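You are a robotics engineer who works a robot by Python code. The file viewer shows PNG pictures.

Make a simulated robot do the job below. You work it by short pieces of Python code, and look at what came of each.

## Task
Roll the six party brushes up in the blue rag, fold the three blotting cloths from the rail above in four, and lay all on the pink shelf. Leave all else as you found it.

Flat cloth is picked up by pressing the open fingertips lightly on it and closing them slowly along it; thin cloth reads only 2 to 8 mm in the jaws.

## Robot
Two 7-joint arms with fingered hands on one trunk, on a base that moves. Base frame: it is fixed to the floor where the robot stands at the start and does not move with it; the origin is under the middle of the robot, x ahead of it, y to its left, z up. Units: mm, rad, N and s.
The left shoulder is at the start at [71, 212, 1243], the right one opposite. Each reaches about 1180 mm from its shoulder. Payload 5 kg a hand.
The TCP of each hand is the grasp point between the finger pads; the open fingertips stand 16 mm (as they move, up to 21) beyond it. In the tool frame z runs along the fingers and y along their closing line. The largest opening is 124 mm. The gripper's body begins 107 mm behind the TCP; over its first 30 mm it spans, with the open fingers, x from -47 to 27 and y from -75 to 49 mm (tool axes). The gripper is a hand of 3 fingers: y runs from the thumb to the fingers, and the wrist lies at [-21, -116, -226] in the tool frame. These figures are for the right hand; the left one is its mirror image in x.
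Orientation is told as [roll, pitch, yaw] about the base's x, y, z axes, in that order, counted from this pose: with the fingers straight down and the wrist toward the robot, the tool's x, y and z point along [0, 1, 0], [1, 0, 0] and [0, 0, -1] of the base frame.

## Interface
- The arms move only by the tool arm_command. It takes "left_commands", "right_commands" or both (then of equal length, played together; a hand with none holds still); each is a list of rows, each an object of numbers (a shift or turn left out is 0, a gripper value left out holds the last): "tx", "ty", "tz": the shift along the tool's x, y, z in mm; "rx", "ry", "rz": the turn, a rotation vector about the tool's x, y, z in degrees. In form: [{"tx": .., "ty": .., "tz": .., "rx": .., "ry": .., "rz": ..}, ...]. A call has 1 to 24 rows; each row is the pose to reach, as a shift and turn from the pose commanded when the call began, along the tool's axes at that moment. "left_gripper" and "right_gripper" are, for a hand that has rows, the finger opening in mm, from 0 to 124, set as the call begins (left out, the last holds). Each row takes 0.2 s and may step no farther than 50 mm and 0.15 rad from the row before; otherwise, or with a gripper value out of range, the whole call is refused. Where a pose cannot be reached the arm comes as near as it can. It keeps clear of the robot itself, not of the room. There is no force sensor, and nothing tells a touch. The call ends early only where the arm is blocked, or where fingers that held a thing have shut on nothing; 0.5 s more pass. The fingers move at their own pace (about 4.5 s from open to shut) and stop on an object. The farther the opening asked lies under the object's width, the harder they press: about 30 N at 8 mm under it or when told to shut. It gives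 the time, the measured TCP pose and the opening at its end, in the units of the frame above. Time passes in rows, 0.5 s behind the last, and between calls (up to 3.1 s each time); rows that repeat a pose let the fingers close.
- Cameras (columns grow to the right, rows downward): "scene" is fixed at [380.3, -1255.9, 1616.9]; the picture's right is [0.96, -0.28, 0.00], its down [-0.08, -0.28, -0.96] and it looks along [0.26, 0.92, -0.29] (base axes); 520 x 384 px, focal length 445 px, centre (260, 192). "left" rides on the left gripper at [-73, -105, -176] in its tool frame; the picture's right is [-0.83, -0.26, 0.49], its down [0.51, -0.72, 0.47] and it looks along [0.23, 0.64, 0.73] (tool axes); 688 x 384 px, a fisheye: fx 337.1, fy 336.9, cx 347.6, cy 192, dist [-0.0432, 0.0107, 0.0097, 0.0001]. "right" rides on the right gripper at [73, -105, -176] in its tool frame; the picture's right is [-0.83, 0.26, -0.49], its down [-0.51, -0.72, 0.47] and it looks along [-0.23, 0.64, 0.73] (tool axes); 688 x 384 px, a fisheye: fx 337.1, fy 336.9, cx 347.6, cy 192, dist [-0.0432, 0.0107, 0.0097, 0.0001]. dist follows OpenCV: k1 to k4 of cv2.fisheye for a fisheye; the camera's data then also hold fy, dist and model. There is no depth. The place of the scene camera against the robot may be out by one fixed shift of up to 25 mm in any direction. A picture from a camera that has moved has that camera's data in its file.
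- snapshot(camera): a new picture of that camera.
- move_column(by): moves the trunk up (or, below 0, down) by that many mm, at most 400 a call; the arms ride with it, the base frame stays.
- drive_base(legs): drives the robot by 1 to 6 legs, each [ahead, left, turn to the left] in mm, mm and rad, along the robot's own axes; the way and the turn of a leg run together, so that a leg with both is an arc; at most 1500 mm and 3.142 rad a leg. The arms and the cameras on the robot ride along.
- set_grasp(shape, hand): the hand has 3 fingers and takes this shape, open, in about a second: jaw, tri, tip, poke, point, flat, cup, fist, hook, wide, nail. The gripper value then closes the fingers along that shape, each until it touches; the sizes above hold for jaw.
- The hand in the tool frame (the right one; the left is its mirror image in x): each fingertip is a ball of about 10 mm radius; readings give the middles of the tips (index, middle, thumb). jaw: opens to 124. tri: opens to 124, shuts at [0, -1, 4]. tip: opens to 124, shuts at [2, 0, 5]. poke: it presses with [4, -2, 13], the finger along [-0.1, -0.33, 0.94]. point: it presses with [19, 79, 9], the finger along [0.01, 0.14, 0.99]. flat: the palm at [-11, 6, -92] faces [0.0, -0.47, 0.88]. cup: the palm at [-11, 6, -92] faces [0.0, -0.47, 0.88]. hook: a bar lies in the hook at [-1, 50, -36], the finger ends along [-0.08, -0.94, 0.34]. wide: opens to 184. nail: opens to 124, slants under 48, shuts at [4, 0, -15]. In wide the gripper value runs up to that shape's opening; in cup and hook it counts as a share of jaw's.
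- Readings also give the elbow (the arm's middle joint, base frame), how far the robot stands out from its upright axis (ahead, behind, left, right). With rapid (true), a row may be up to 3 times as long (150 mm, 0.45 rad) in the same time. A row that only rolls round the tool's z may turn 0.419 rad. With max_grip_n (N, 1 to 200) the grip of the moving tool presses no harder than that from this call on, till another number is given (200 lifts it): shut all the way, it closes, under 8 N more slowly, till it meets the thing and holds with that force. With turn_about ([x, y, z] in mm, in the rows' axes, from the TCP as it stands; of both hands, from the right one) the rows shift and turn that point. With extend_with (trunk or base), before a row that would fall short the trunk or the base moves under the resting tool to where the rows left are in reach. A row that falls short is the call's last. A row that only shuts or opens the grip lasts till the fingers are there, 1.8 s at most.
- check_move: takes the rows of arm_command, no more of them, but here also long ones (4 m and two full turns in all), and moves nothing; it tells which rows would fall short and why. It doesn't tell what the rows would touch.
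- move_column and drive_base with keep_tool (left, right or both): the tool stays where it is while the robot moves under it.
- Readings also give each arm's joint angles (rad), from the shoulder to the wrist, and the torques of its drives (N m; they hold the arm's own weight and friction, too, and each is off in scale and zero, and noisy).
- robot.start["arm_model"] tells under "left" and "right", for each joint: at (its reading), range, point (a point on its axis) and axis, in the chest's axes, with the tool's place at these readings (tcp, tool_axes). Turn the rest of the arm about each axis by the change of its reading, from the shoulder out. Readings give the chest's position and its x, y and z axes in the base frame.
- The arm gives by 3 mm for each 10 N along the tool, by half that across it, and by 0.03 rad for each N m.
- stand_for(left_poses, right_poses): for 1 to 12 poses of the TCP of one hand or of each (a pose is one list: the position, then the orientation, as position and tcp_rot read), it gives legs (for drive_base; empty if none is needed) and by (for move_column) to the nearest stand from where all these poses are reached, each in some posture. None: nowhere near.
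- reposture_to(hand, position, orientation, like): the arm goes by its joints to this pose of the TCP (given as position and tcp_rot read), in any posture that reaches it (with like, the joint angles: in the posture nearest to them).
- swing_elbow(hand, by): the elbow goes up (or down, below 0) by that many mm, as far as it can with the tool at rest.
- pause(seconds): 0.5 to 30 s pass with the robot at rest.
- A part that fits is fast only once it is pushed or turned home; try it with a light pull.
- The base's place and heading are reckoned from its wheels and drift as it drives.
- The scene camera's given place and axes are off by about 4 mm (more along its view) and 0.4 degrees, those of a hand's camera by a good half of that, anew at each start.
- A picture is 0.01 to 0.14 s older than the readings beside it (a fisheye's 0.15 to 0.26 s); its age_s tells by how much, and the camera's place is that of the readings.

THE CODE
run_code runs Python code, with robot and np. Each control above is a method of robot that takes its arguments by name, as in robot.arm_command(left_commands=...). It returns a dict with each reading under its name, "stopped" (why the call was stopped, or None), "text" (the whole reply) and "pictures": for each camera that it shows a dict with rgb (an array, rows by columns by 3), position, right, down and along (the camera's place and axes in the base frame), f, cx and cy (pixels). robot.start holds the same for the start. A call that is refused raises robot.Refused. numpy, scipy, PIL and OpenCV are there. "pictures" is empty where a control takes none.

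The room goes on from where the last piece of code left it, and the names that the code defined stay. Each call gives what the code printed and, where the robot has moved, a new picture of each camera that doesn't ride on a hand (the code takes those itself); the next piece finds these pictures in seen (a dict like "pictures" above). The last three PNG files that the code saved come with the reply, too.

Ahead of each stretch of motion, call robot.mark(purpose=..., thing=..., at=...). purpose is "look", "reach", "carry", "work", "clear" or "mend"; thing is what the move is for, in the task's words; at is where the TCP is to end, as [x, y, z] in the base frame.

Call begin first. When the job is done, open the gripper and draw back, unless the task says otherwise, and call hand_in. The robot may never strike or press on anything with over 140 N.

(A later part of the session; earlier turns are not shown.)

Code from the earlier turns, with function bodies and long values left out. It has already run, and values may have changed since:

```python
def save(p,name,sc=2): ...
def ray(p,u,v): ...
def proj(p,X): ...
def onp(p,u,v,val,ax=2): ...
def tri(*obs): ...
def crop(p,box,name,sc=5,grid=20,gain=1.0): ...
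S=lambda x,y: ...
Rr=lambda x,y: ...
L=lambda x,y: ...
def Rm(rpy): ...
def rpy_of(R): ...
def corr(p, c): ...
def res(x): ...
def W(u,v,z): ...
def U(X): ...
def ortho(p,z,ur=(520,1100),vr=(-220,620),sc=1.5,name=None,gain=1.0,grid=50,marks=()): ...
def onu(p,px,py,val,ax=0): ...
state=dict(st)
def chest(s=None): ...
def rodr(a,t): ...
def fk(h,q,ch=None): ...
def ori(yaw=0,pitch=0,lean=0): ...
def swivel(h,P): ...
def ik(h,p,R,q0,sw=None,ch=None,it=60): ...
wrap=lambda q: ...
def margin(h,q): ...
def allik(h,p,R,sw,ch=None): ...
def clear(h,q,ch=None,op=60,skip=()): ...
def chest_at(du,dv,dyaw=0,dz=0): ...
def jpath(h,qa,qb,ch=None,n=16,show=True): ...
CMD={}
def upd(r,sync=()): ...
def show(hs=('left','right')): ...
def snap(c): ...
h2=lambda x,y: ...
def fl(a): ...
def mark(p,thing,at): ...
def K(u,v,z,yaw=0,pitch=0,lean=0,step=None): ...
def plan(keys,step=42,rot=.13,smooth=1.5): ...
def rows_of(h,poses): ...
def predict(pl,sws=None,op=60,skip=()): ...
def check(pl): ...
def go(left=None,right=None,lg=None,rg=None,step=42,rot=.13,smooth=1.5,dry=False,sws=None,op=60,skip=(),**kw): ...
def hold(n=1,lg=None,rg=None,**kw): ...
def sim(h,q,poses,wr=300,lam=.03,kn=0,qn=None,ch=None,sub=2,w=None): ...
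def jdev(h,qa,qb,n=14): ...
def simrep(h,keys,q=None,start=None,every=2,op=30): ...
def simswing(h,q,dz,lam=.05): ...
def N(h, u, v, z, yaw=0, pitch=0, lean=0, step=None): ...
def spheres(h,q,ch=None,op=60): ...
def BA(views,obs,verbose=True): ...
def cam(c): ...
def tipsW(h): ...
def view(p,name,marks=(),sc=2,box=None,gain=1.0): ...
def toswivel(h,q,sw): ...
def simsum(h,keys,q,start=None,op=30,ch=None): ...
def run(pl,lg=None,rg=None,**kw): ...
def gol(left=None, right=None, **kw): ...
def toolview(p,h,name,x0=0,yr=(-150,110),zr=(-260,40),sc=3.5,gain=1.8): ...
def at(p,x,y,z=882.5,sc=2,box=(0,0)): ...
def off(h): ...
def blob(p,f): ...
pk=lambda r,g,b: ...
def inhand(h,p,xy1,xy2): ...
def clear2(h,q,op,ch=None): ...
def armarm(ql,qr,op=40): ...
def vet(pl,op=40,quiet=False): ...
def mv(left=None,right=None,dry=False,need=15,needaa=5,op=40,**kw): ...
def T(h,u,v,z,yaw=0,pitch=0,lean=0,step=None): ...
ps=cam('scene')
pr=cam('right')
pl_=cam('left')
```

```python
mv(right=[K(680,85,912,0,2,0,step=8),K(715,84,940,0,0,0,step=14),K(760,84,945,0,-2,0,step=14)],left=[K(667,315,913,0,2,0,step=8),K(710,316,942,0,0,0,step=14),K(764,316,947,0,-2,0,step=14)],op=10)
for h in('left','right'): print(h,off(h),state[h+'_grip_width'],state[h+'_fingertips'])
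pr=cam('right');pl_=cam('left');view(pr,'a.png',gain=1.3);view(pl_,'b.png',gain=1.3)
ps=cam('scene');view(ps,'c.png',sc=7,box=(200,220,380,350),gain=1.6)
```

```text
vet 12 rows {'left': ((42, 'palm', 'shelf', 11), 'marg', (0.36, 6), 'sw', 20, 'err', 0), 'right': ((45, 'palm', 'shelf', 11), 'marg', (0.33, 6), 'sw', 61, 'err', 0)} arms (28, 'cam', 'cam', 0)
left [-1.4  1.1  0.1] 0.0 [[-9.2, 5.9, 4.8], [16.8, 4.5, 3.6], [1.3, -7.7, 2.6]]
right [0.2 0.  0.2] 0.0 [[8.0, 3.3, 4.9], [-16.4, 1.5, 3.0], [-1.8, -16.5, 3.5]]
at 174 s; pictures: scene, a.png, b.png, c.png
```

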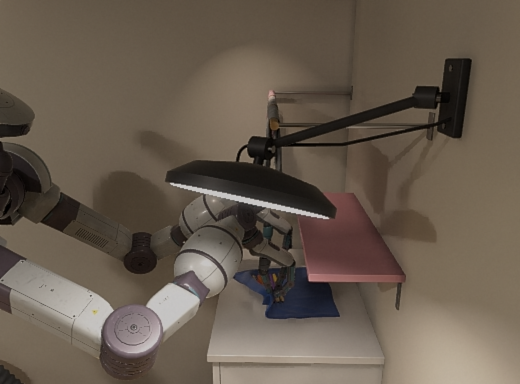

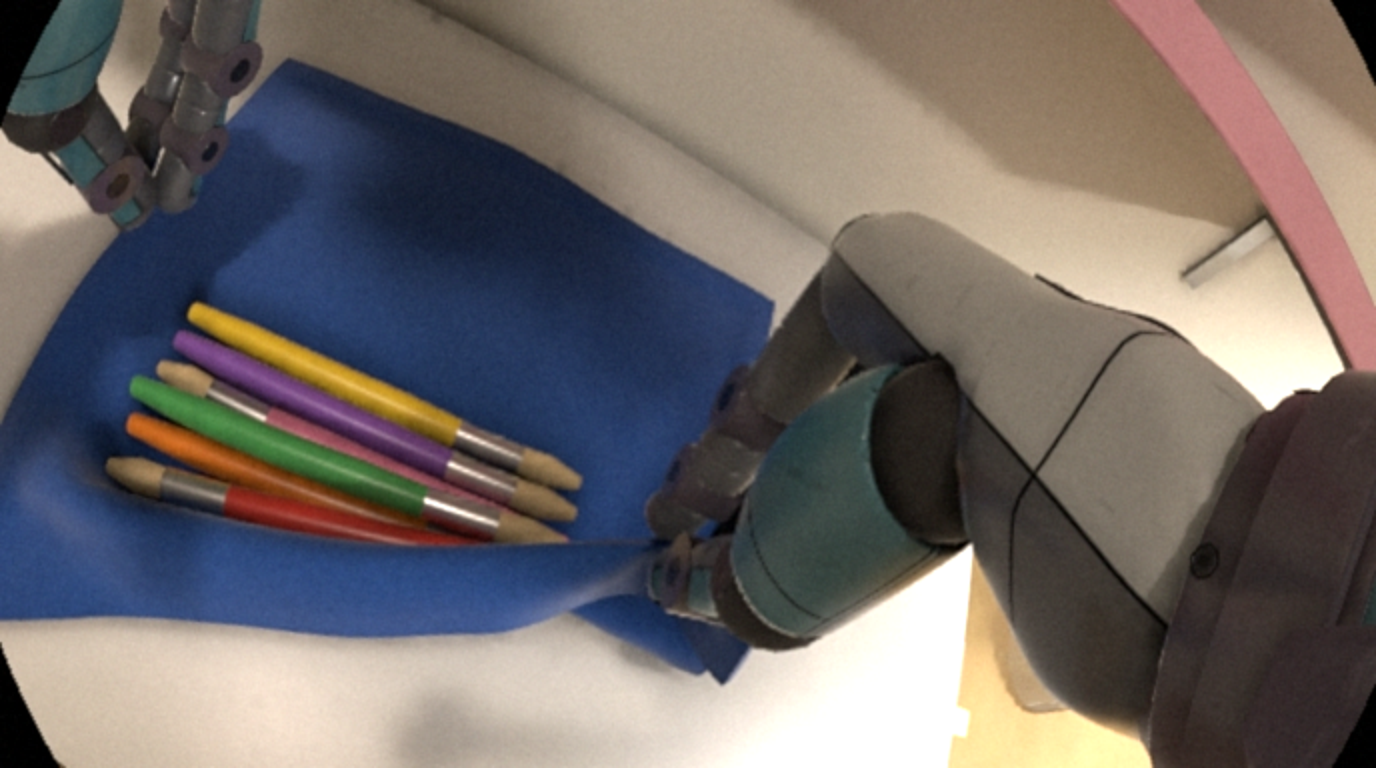

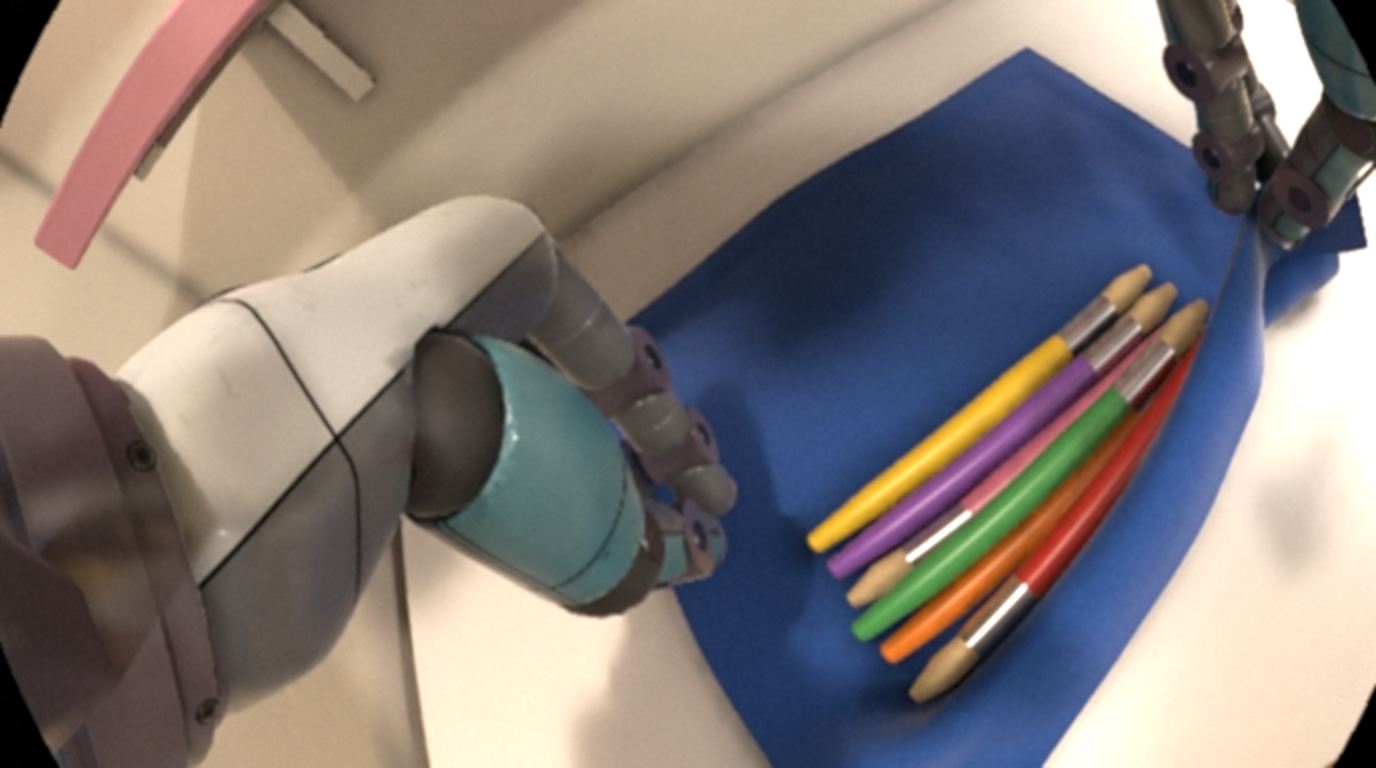

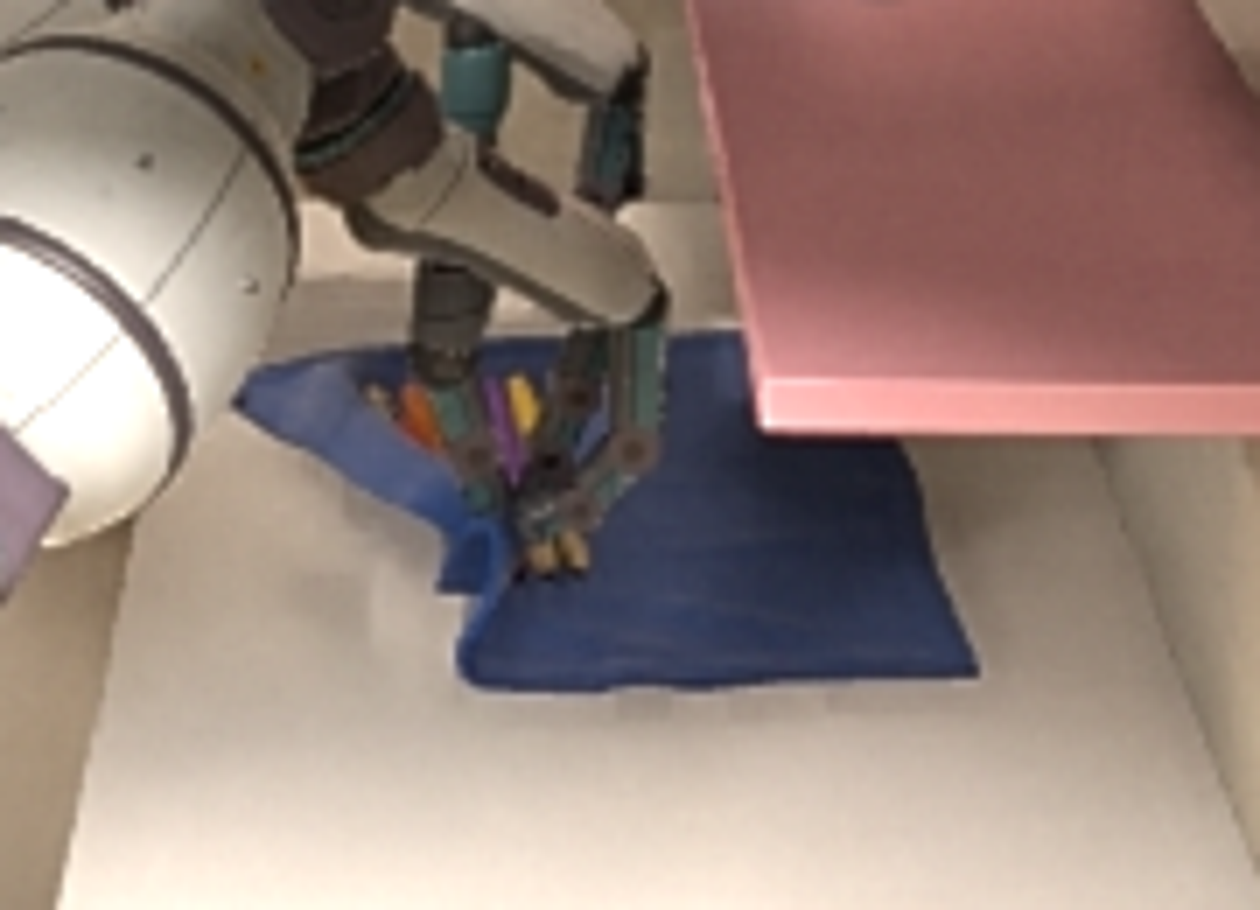

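```python
ortho(pr,881,ur=(580,1000),vr=(0,420),sc=2.5,name='a.png',gain=1.3,grid=20);ortho(ps,881,ur=(580,1000),vr=(0,420),sc=2.5,name='b.png',gain=1.6,grid=20);ortho(pl_,881,ur=(580,1000),vr=(0,420),sc=2.5,name='c.png',gain=1.3,grid=20)
```

```text
at 174 s; pictures: a.png, b.png, c.png
```

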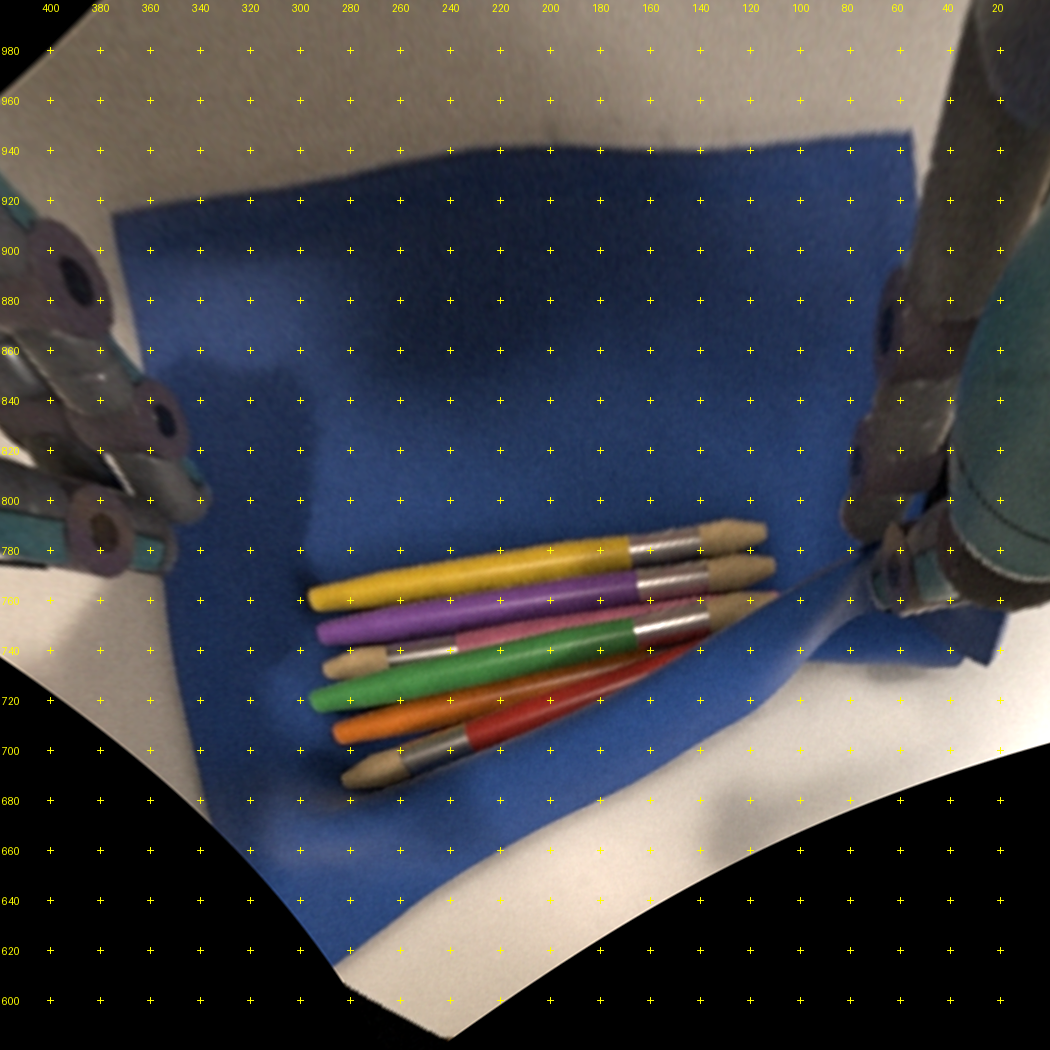

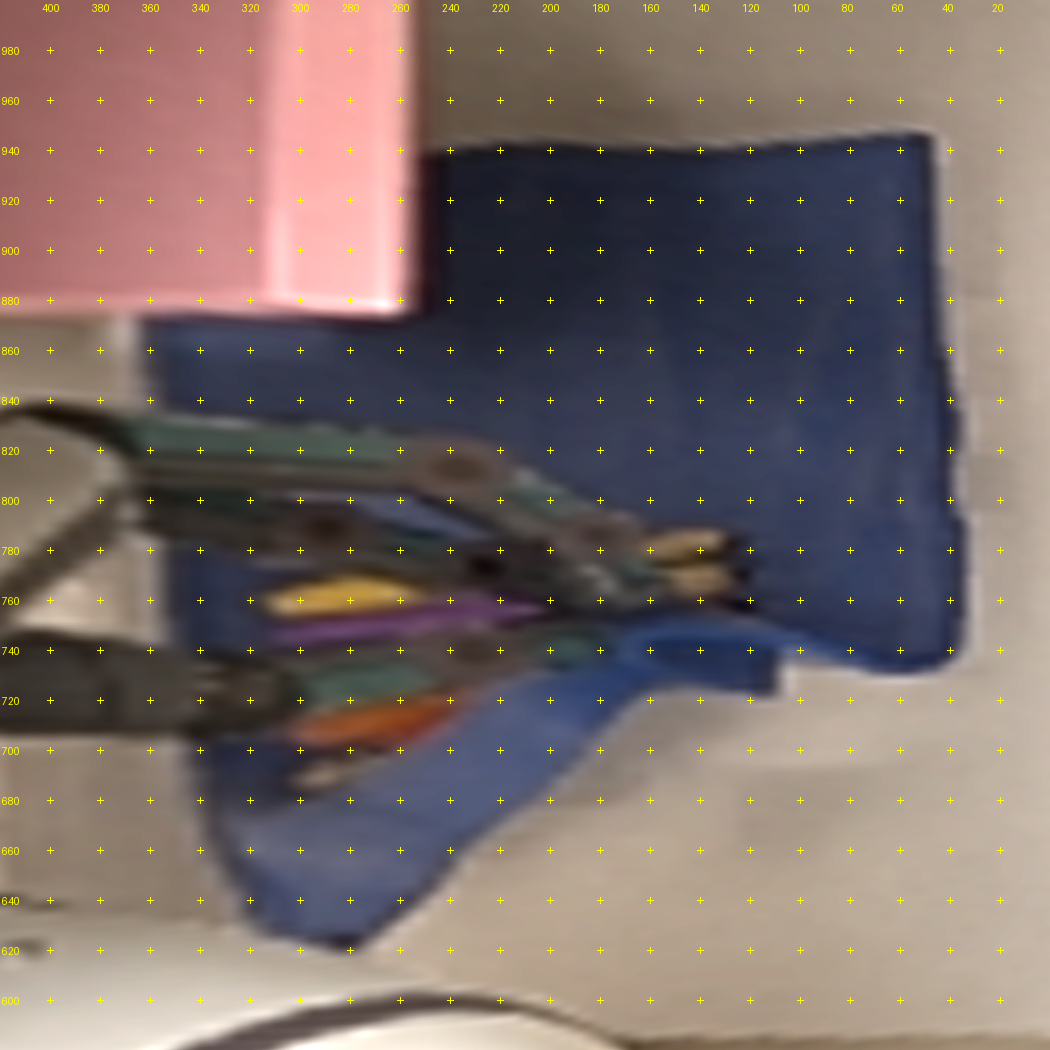

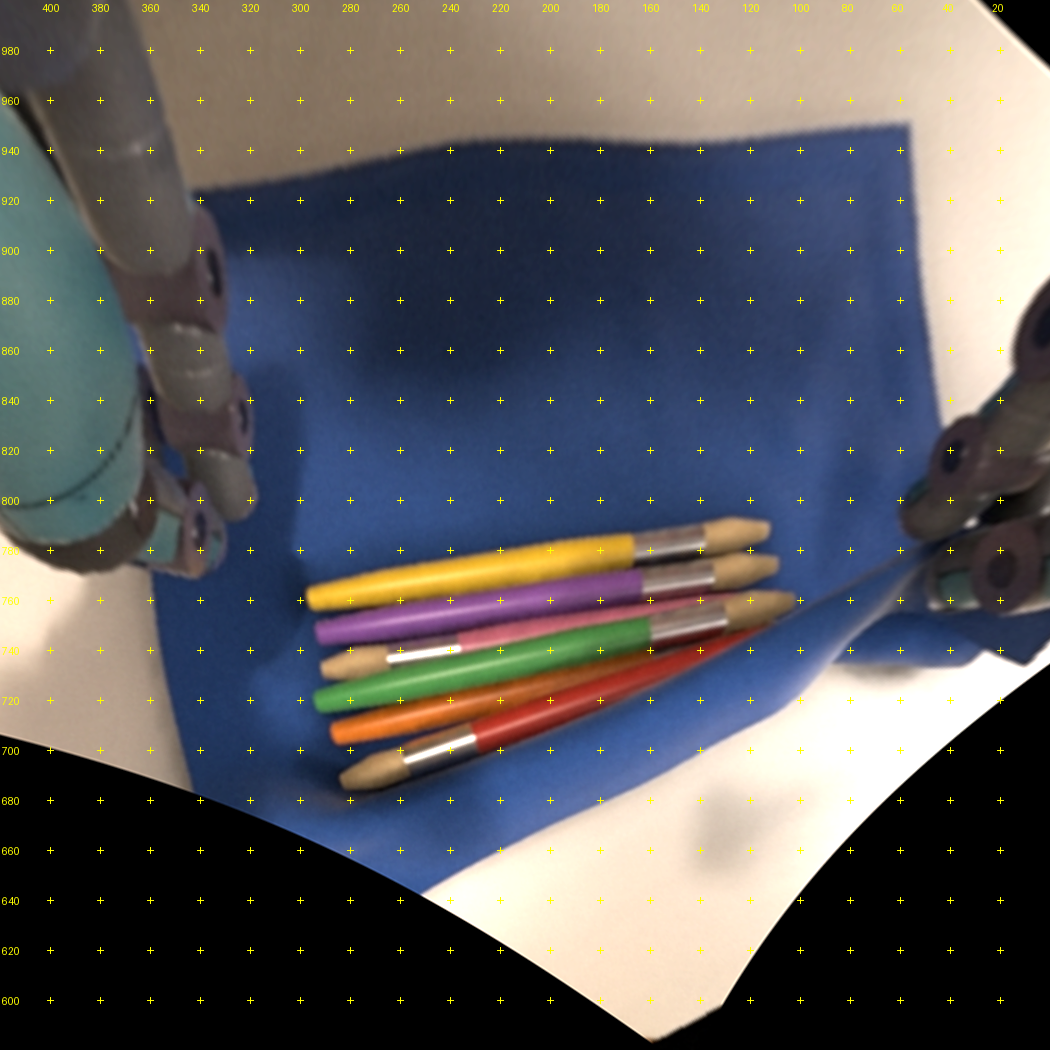

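```python
mark('mend','blue rag (left corner slipped)',(655,305,895))
mv(left=[K(700,318,945,3,2,0),K(652,312,928,6,2,0)],lg=52,op=50,step=25)
pl_=cam('left');view(pl_,'a.png',gain=1.3);ortho(pl_,881,ur=(570,830),vr=(140,400),sc=4,name='b.png',gain=1.4,grid=20)
ps=cam('scene');view(ps,'c.png',sc=7,box=(200,220,380,350),gain=1.6)
```

```text
vet 7 rows {'left': ((46, 'palm', 'shelf', 0), 'marg', (0.33, 6), 'sw', 21, 'err', 0)} arms (30, 'cam', 'cam', 0)
at 176 s; pictures: scene, a.png, b.png, c.png
```

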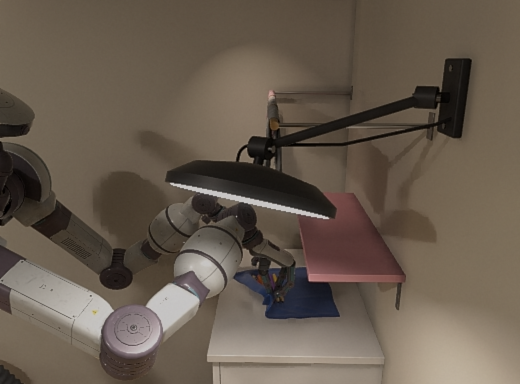

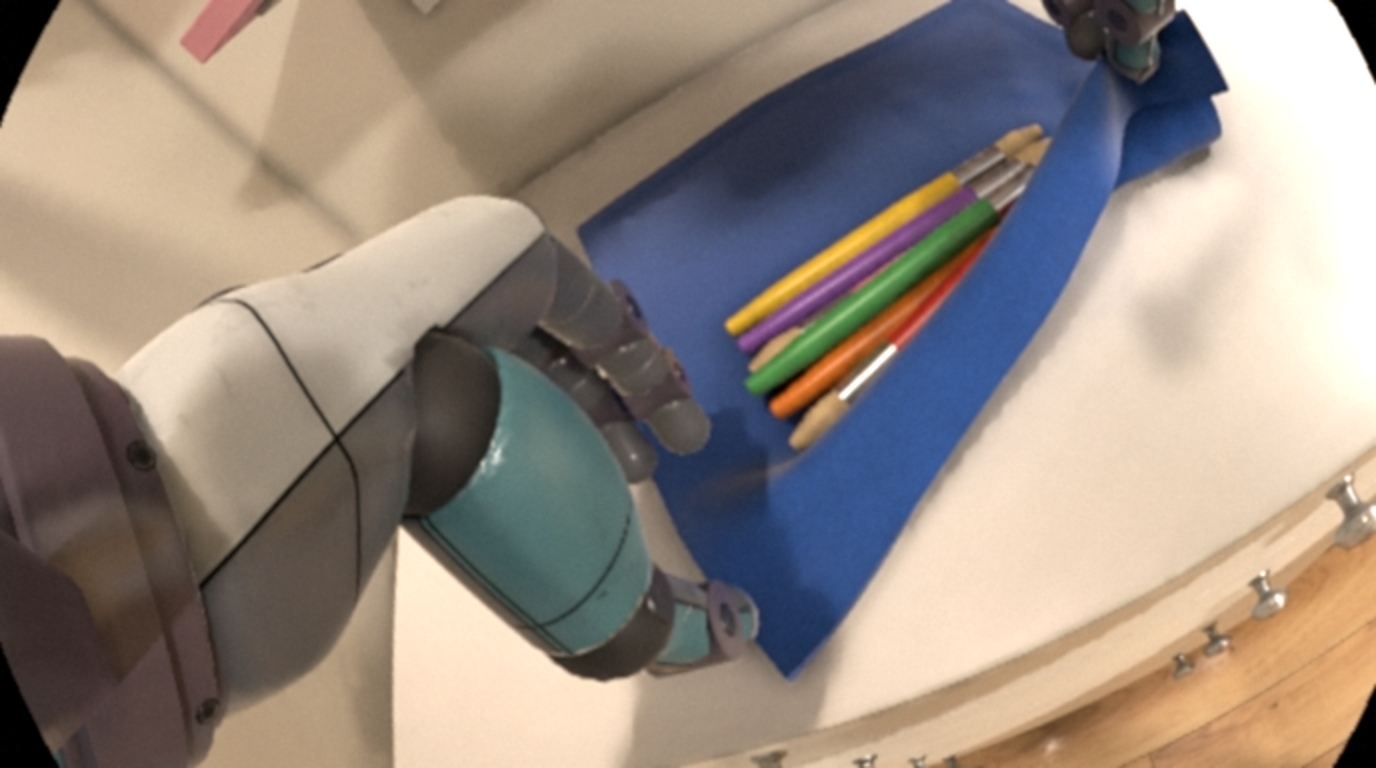

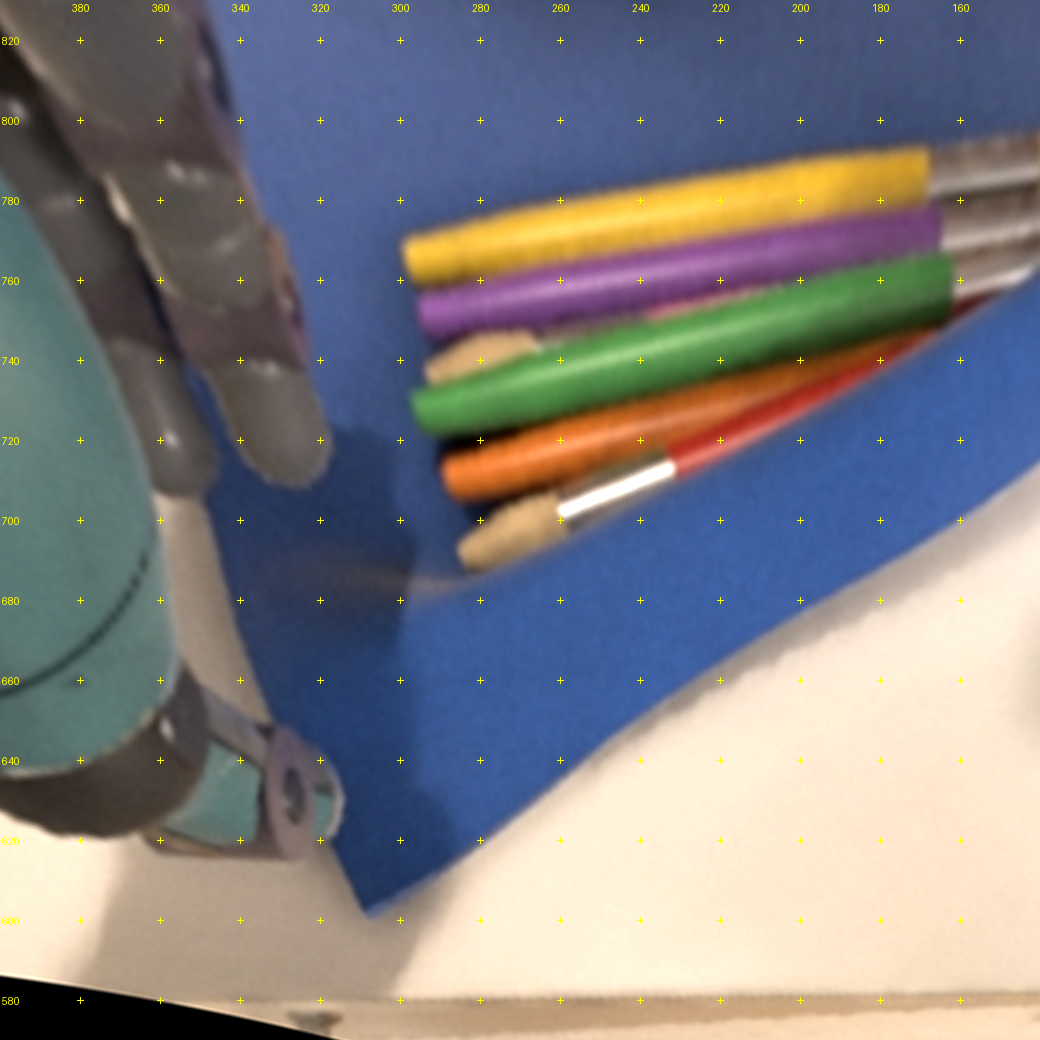

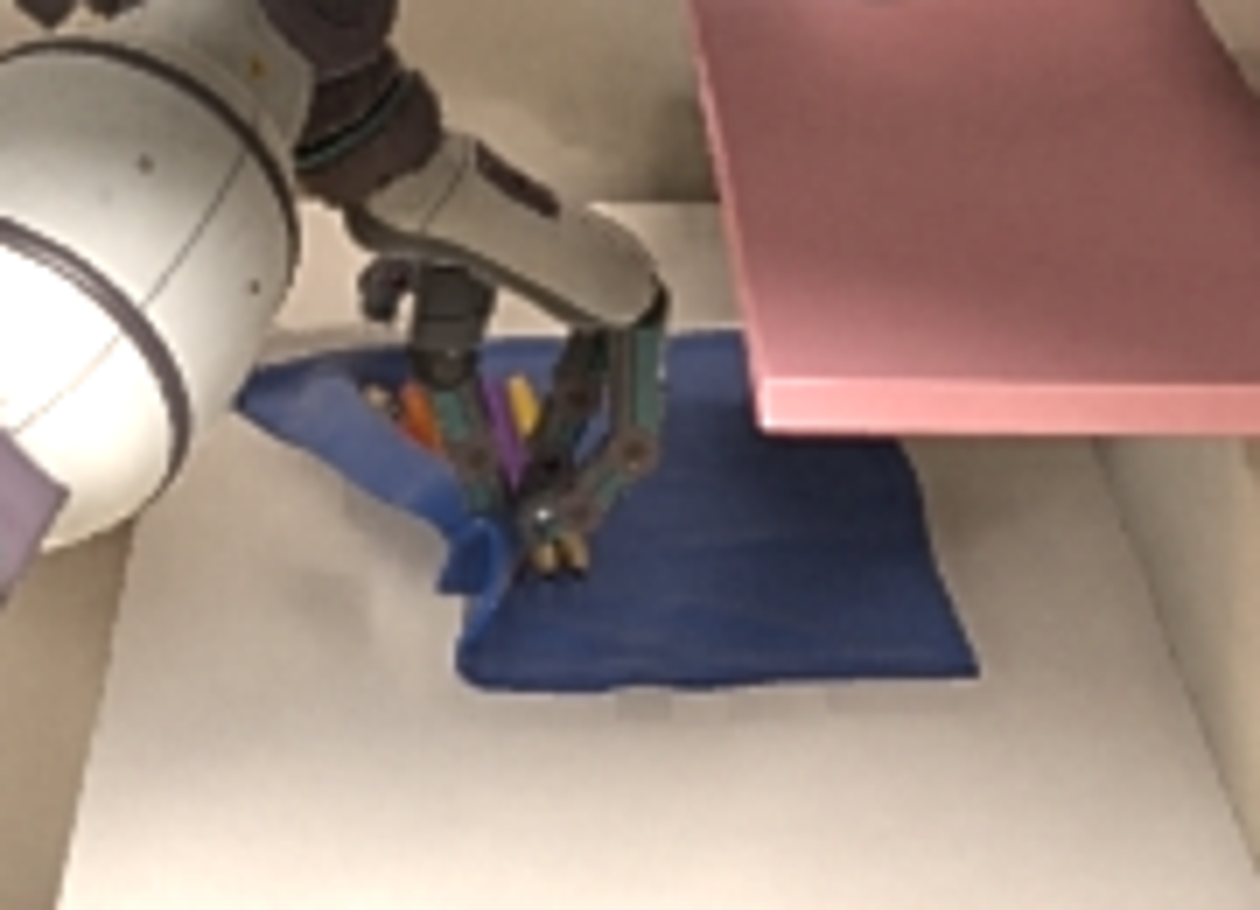

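```python
mv(left=[K(647,308,910,15,2,0,step=12),K(647,308,895.5,15,2,0,step=8)],lg=48,op=48,smooth=1)
print(off('left'),state['left_grip_width'],tipsW('left').round(1).tolist())
d=np.array([np.cos(np.radians(15)),np.sin(np.radians(15))])
rows=[K(*(np.array([647,308])+d*2.2*i),895.5,15,2,0)[:2] for i in range(1,9)]
run({'left':rows+[rows[-1]]*4},lg=0,max_grip_n=20)
print(off('left'),state['left_grip_width'],state['left_fingertips'])
pl_=cam('left');view(pl_,'a.png',gain=1.3);pr=cam('right');view(pr,'b.png',gain=1.3)
```

```text
vet 5 rows {'left': ((99, 'palm', 'table', 4), 'marg', (0.32, 6), 'sw', 20, 'err', 0)} arms (67, 'cam', 'cam', 2)
 off left [-1.3  0.8  2.2]
[-1.3  0.8  2.2] 47.7 [[680.5, 309.9, 893.6], [674.2, 332.9, 892.7], [613.4, 300.5, 893.7]]
 off left [-1.5  0.7  2.7]
[-1.5  0.7  2.7] 0.0 [[-8.7, 5.3, 5.8], [15.0, 5.6, 4.0], [-0.2, -16.3, 4.2]]
at 180 s; pictures: scene, a.png, b.png
```

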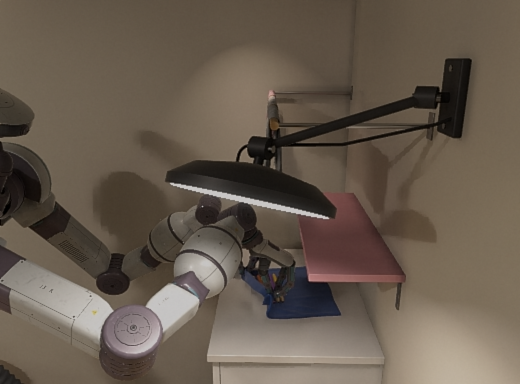

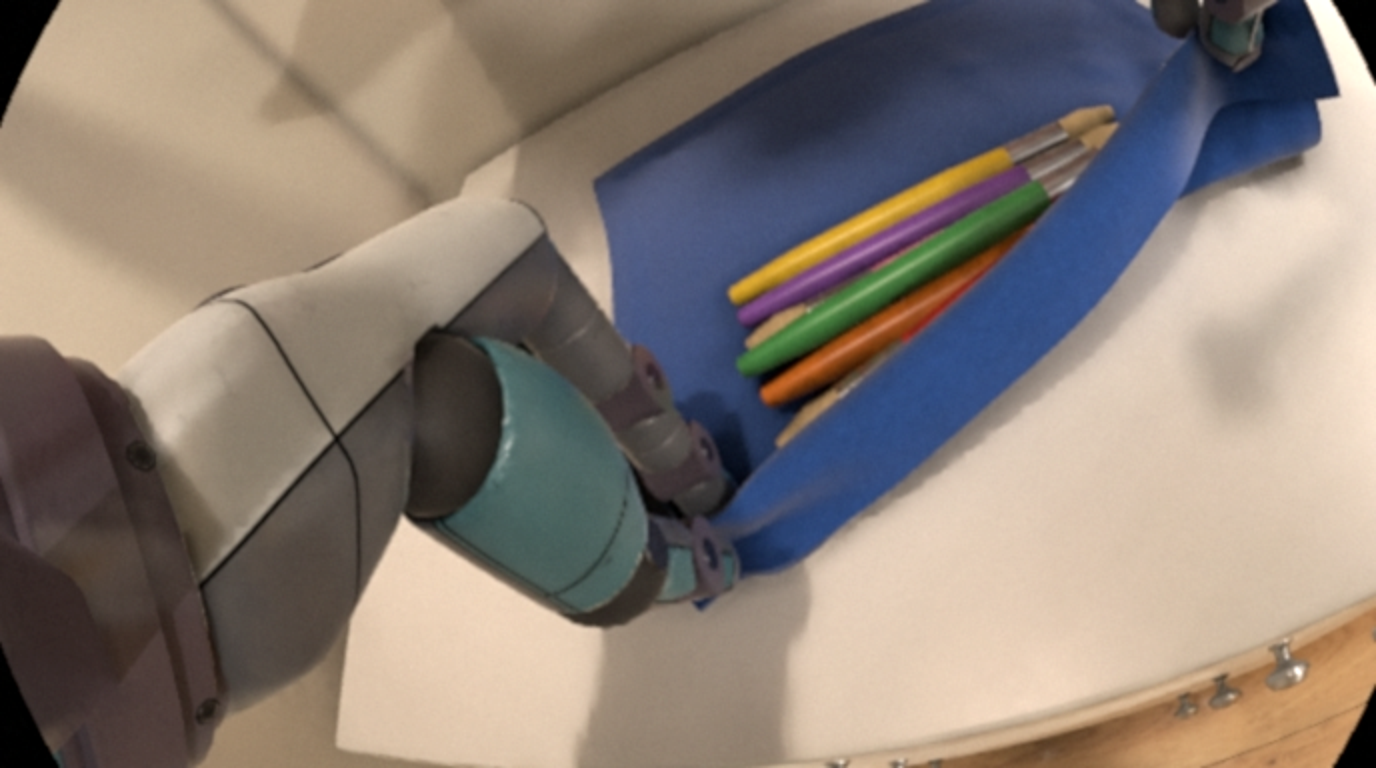

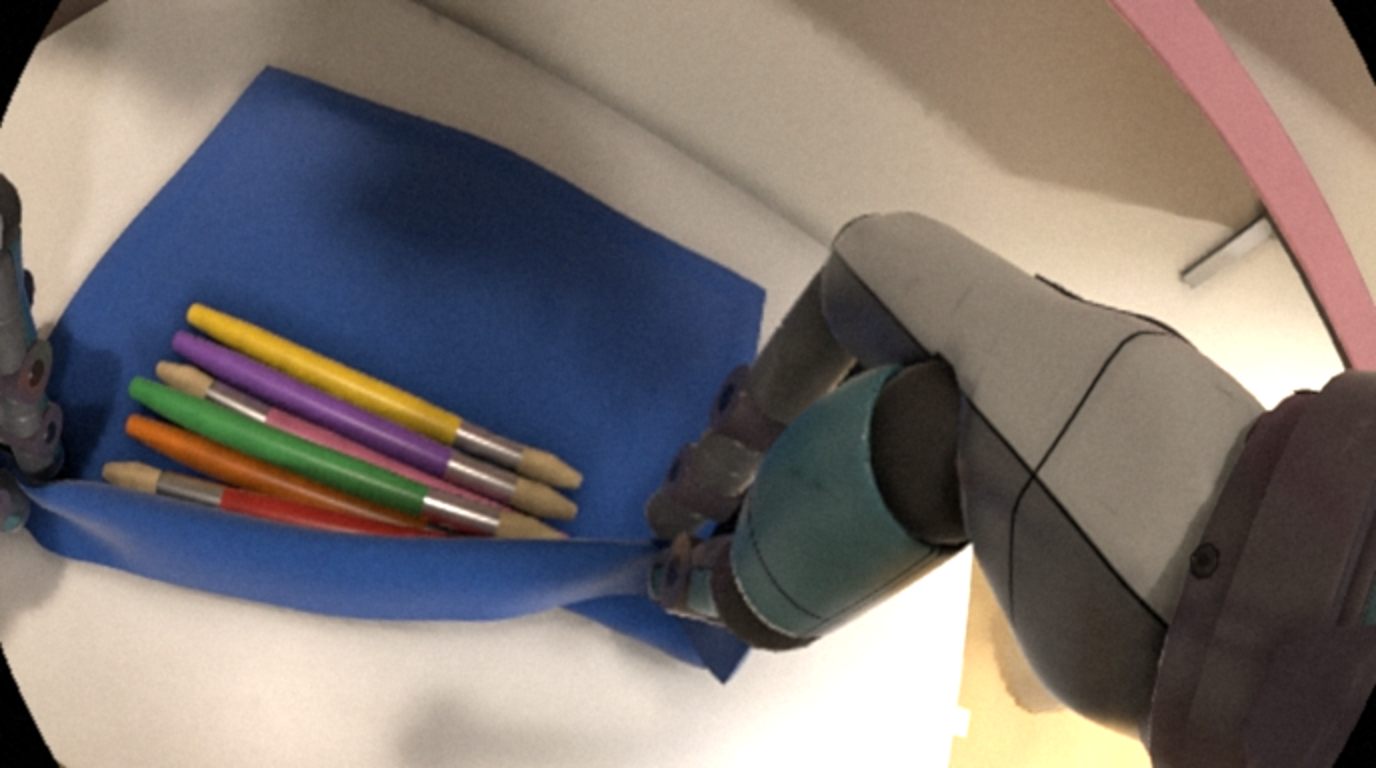

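```python
mark('work','blue rag (fold the flap over the brushes)',(825,330,902))
mv(left=[K(670,313,914,14,2,0,step=8),K(715,324,942,7,0,0,step=14),K(762,329,947,0,-2,0,step=14)],op=10)
for h in('left','right'): print(h,off(h),state[h+'_grip_width'],state[h+'_fingertips'])
pr=cam('right');pl_=cam('left');view(pr,'a.png',gain=1.3);view(pl_,'b.png',gain=1.3)
ps=cam('scene');view(ps,'c.png',sc=7,box=(200,220,380,350),gain=1.6)
```

```text
vet 12 rows {'left': ((43, 'palm', 'shelf', 11), 'marg', (0.34, 6), 'sw', 20, 'err', 0)} arms (35, 'cam', 'cam', 6)
left [-0.6  0.9 -0.8] 0.0 [[-6.3, 5.1, 5.8], [15.7, 4.6, 4.7], [0.5, -14.4, 6.0]]
right [ 0.5  0.  -0.5] 0.0 [[8.0, 3.3, 4.9], [-16.4, 1.5, 3.0], [-1.8, -16.5, 3.5]]
at 183 s; pictures: scene, a.png, b.png, c.png
```

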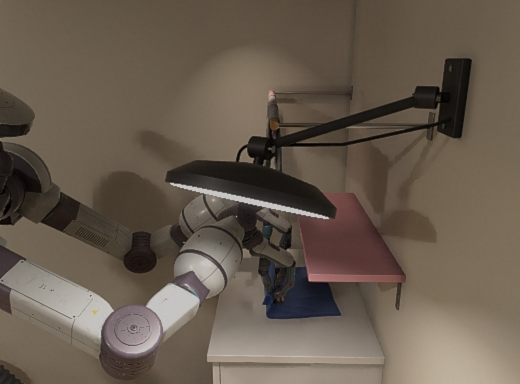

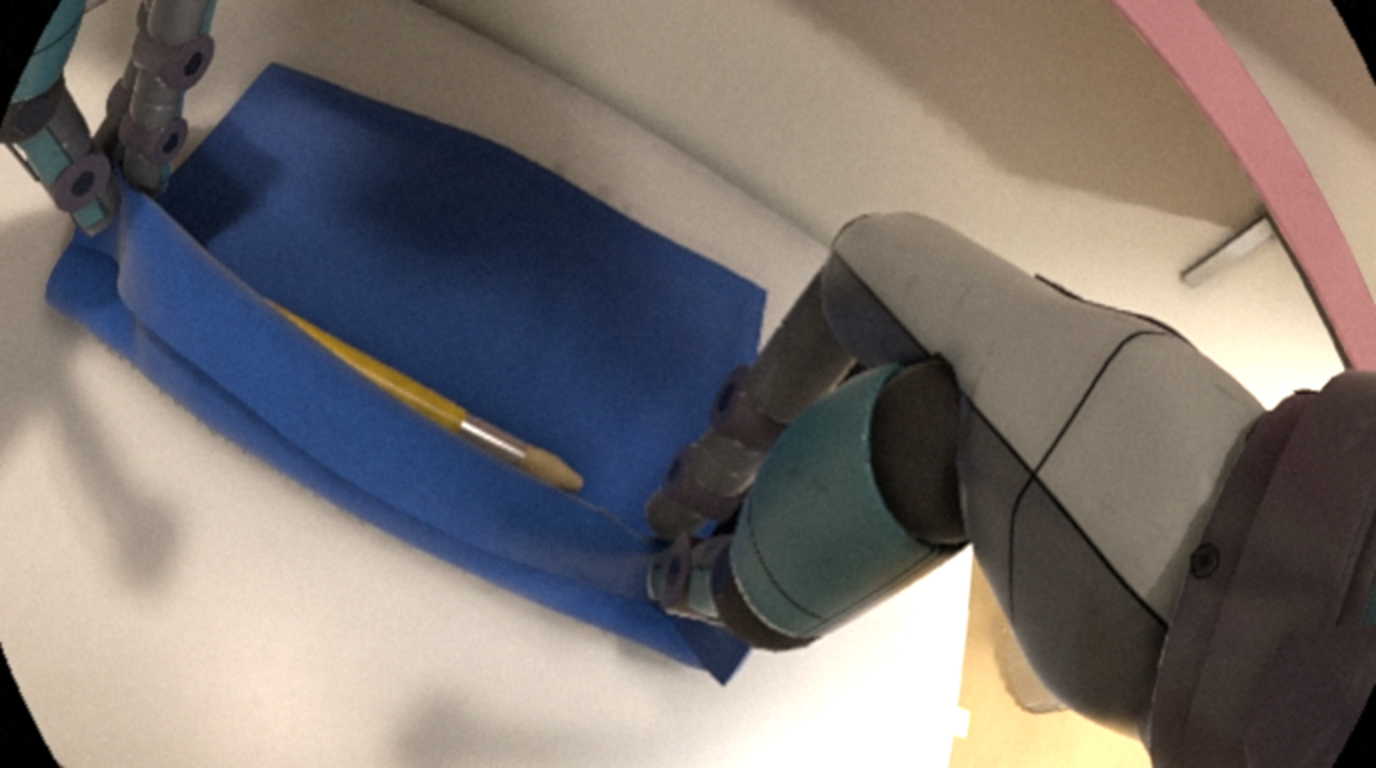

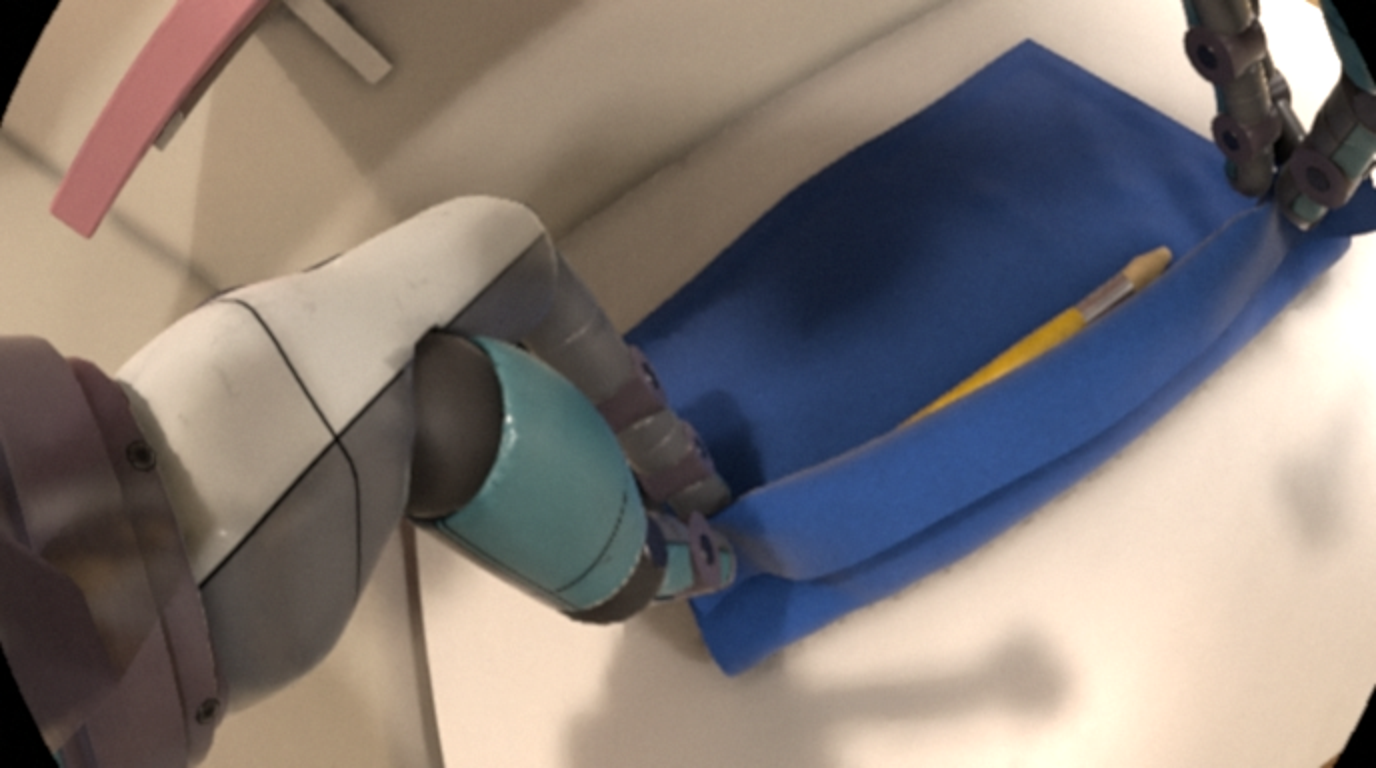

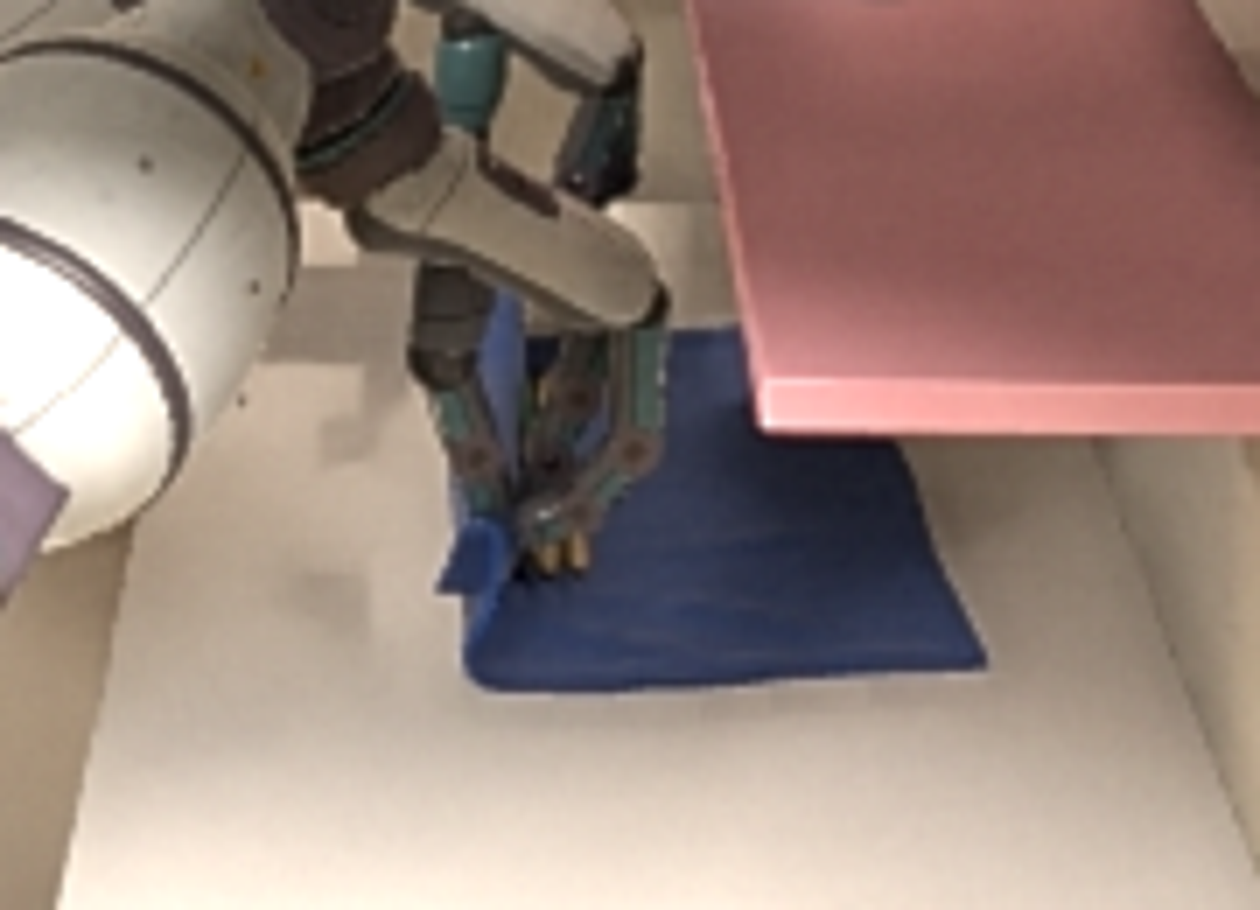

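```python
mv(right=[K(795,84,932,0,-2,0,step=10),K(818,84,914,0,-2,0,step=8),K(826,84,903,0,-2,0,step=6)],left=[K(790,330,934,0,-2,0,step=10),K(809,331,916,0,-2,0,step=8),K(816,331,905,0,-2,0,step=6)],op=10)
for h in('left','right'): print(h,off(h),state[h+'_grip_width'],state[h+'_fingertips'])
def look(tag=''):
    global pr,pl_,ps
    pr=cam('right');pl_=cam('left');ps=cam('scene')
    view(pr,'a.png',gain=1.4);view(pl_,'b.png',gain=1.4);view(ps,'c.png',sc=7,box=(200,220,380,350),gain=1.7)
look()
```

```text
vet 12 rows {'left': ((41, 'palm', 'shelf', 1), 'marg', (0.4, 6), 'sw', 20, 'err', 0), 'right': ((42, 'palm', 'shelf', 2), 'marg', (0.4, 6), 'sw', 60, 'err', 0)} arms (43, 'cam', 'cam', 0)
left [-0.7  0.8  0.1] 0.0 [[-6.3, 5.1, 5.8], [15.7, 4.6, 4.7], [0.5, -14.4, 6.0]]
right [ 0.4 -0.1  0.2] 0.0 [[8.0, 3.3, 4.9], [-16.4, 1.5, 3.0], [-1.8, -16.5, 3.5]]
at 186 s; pictures: scene, a.png, b.png, c.png
```

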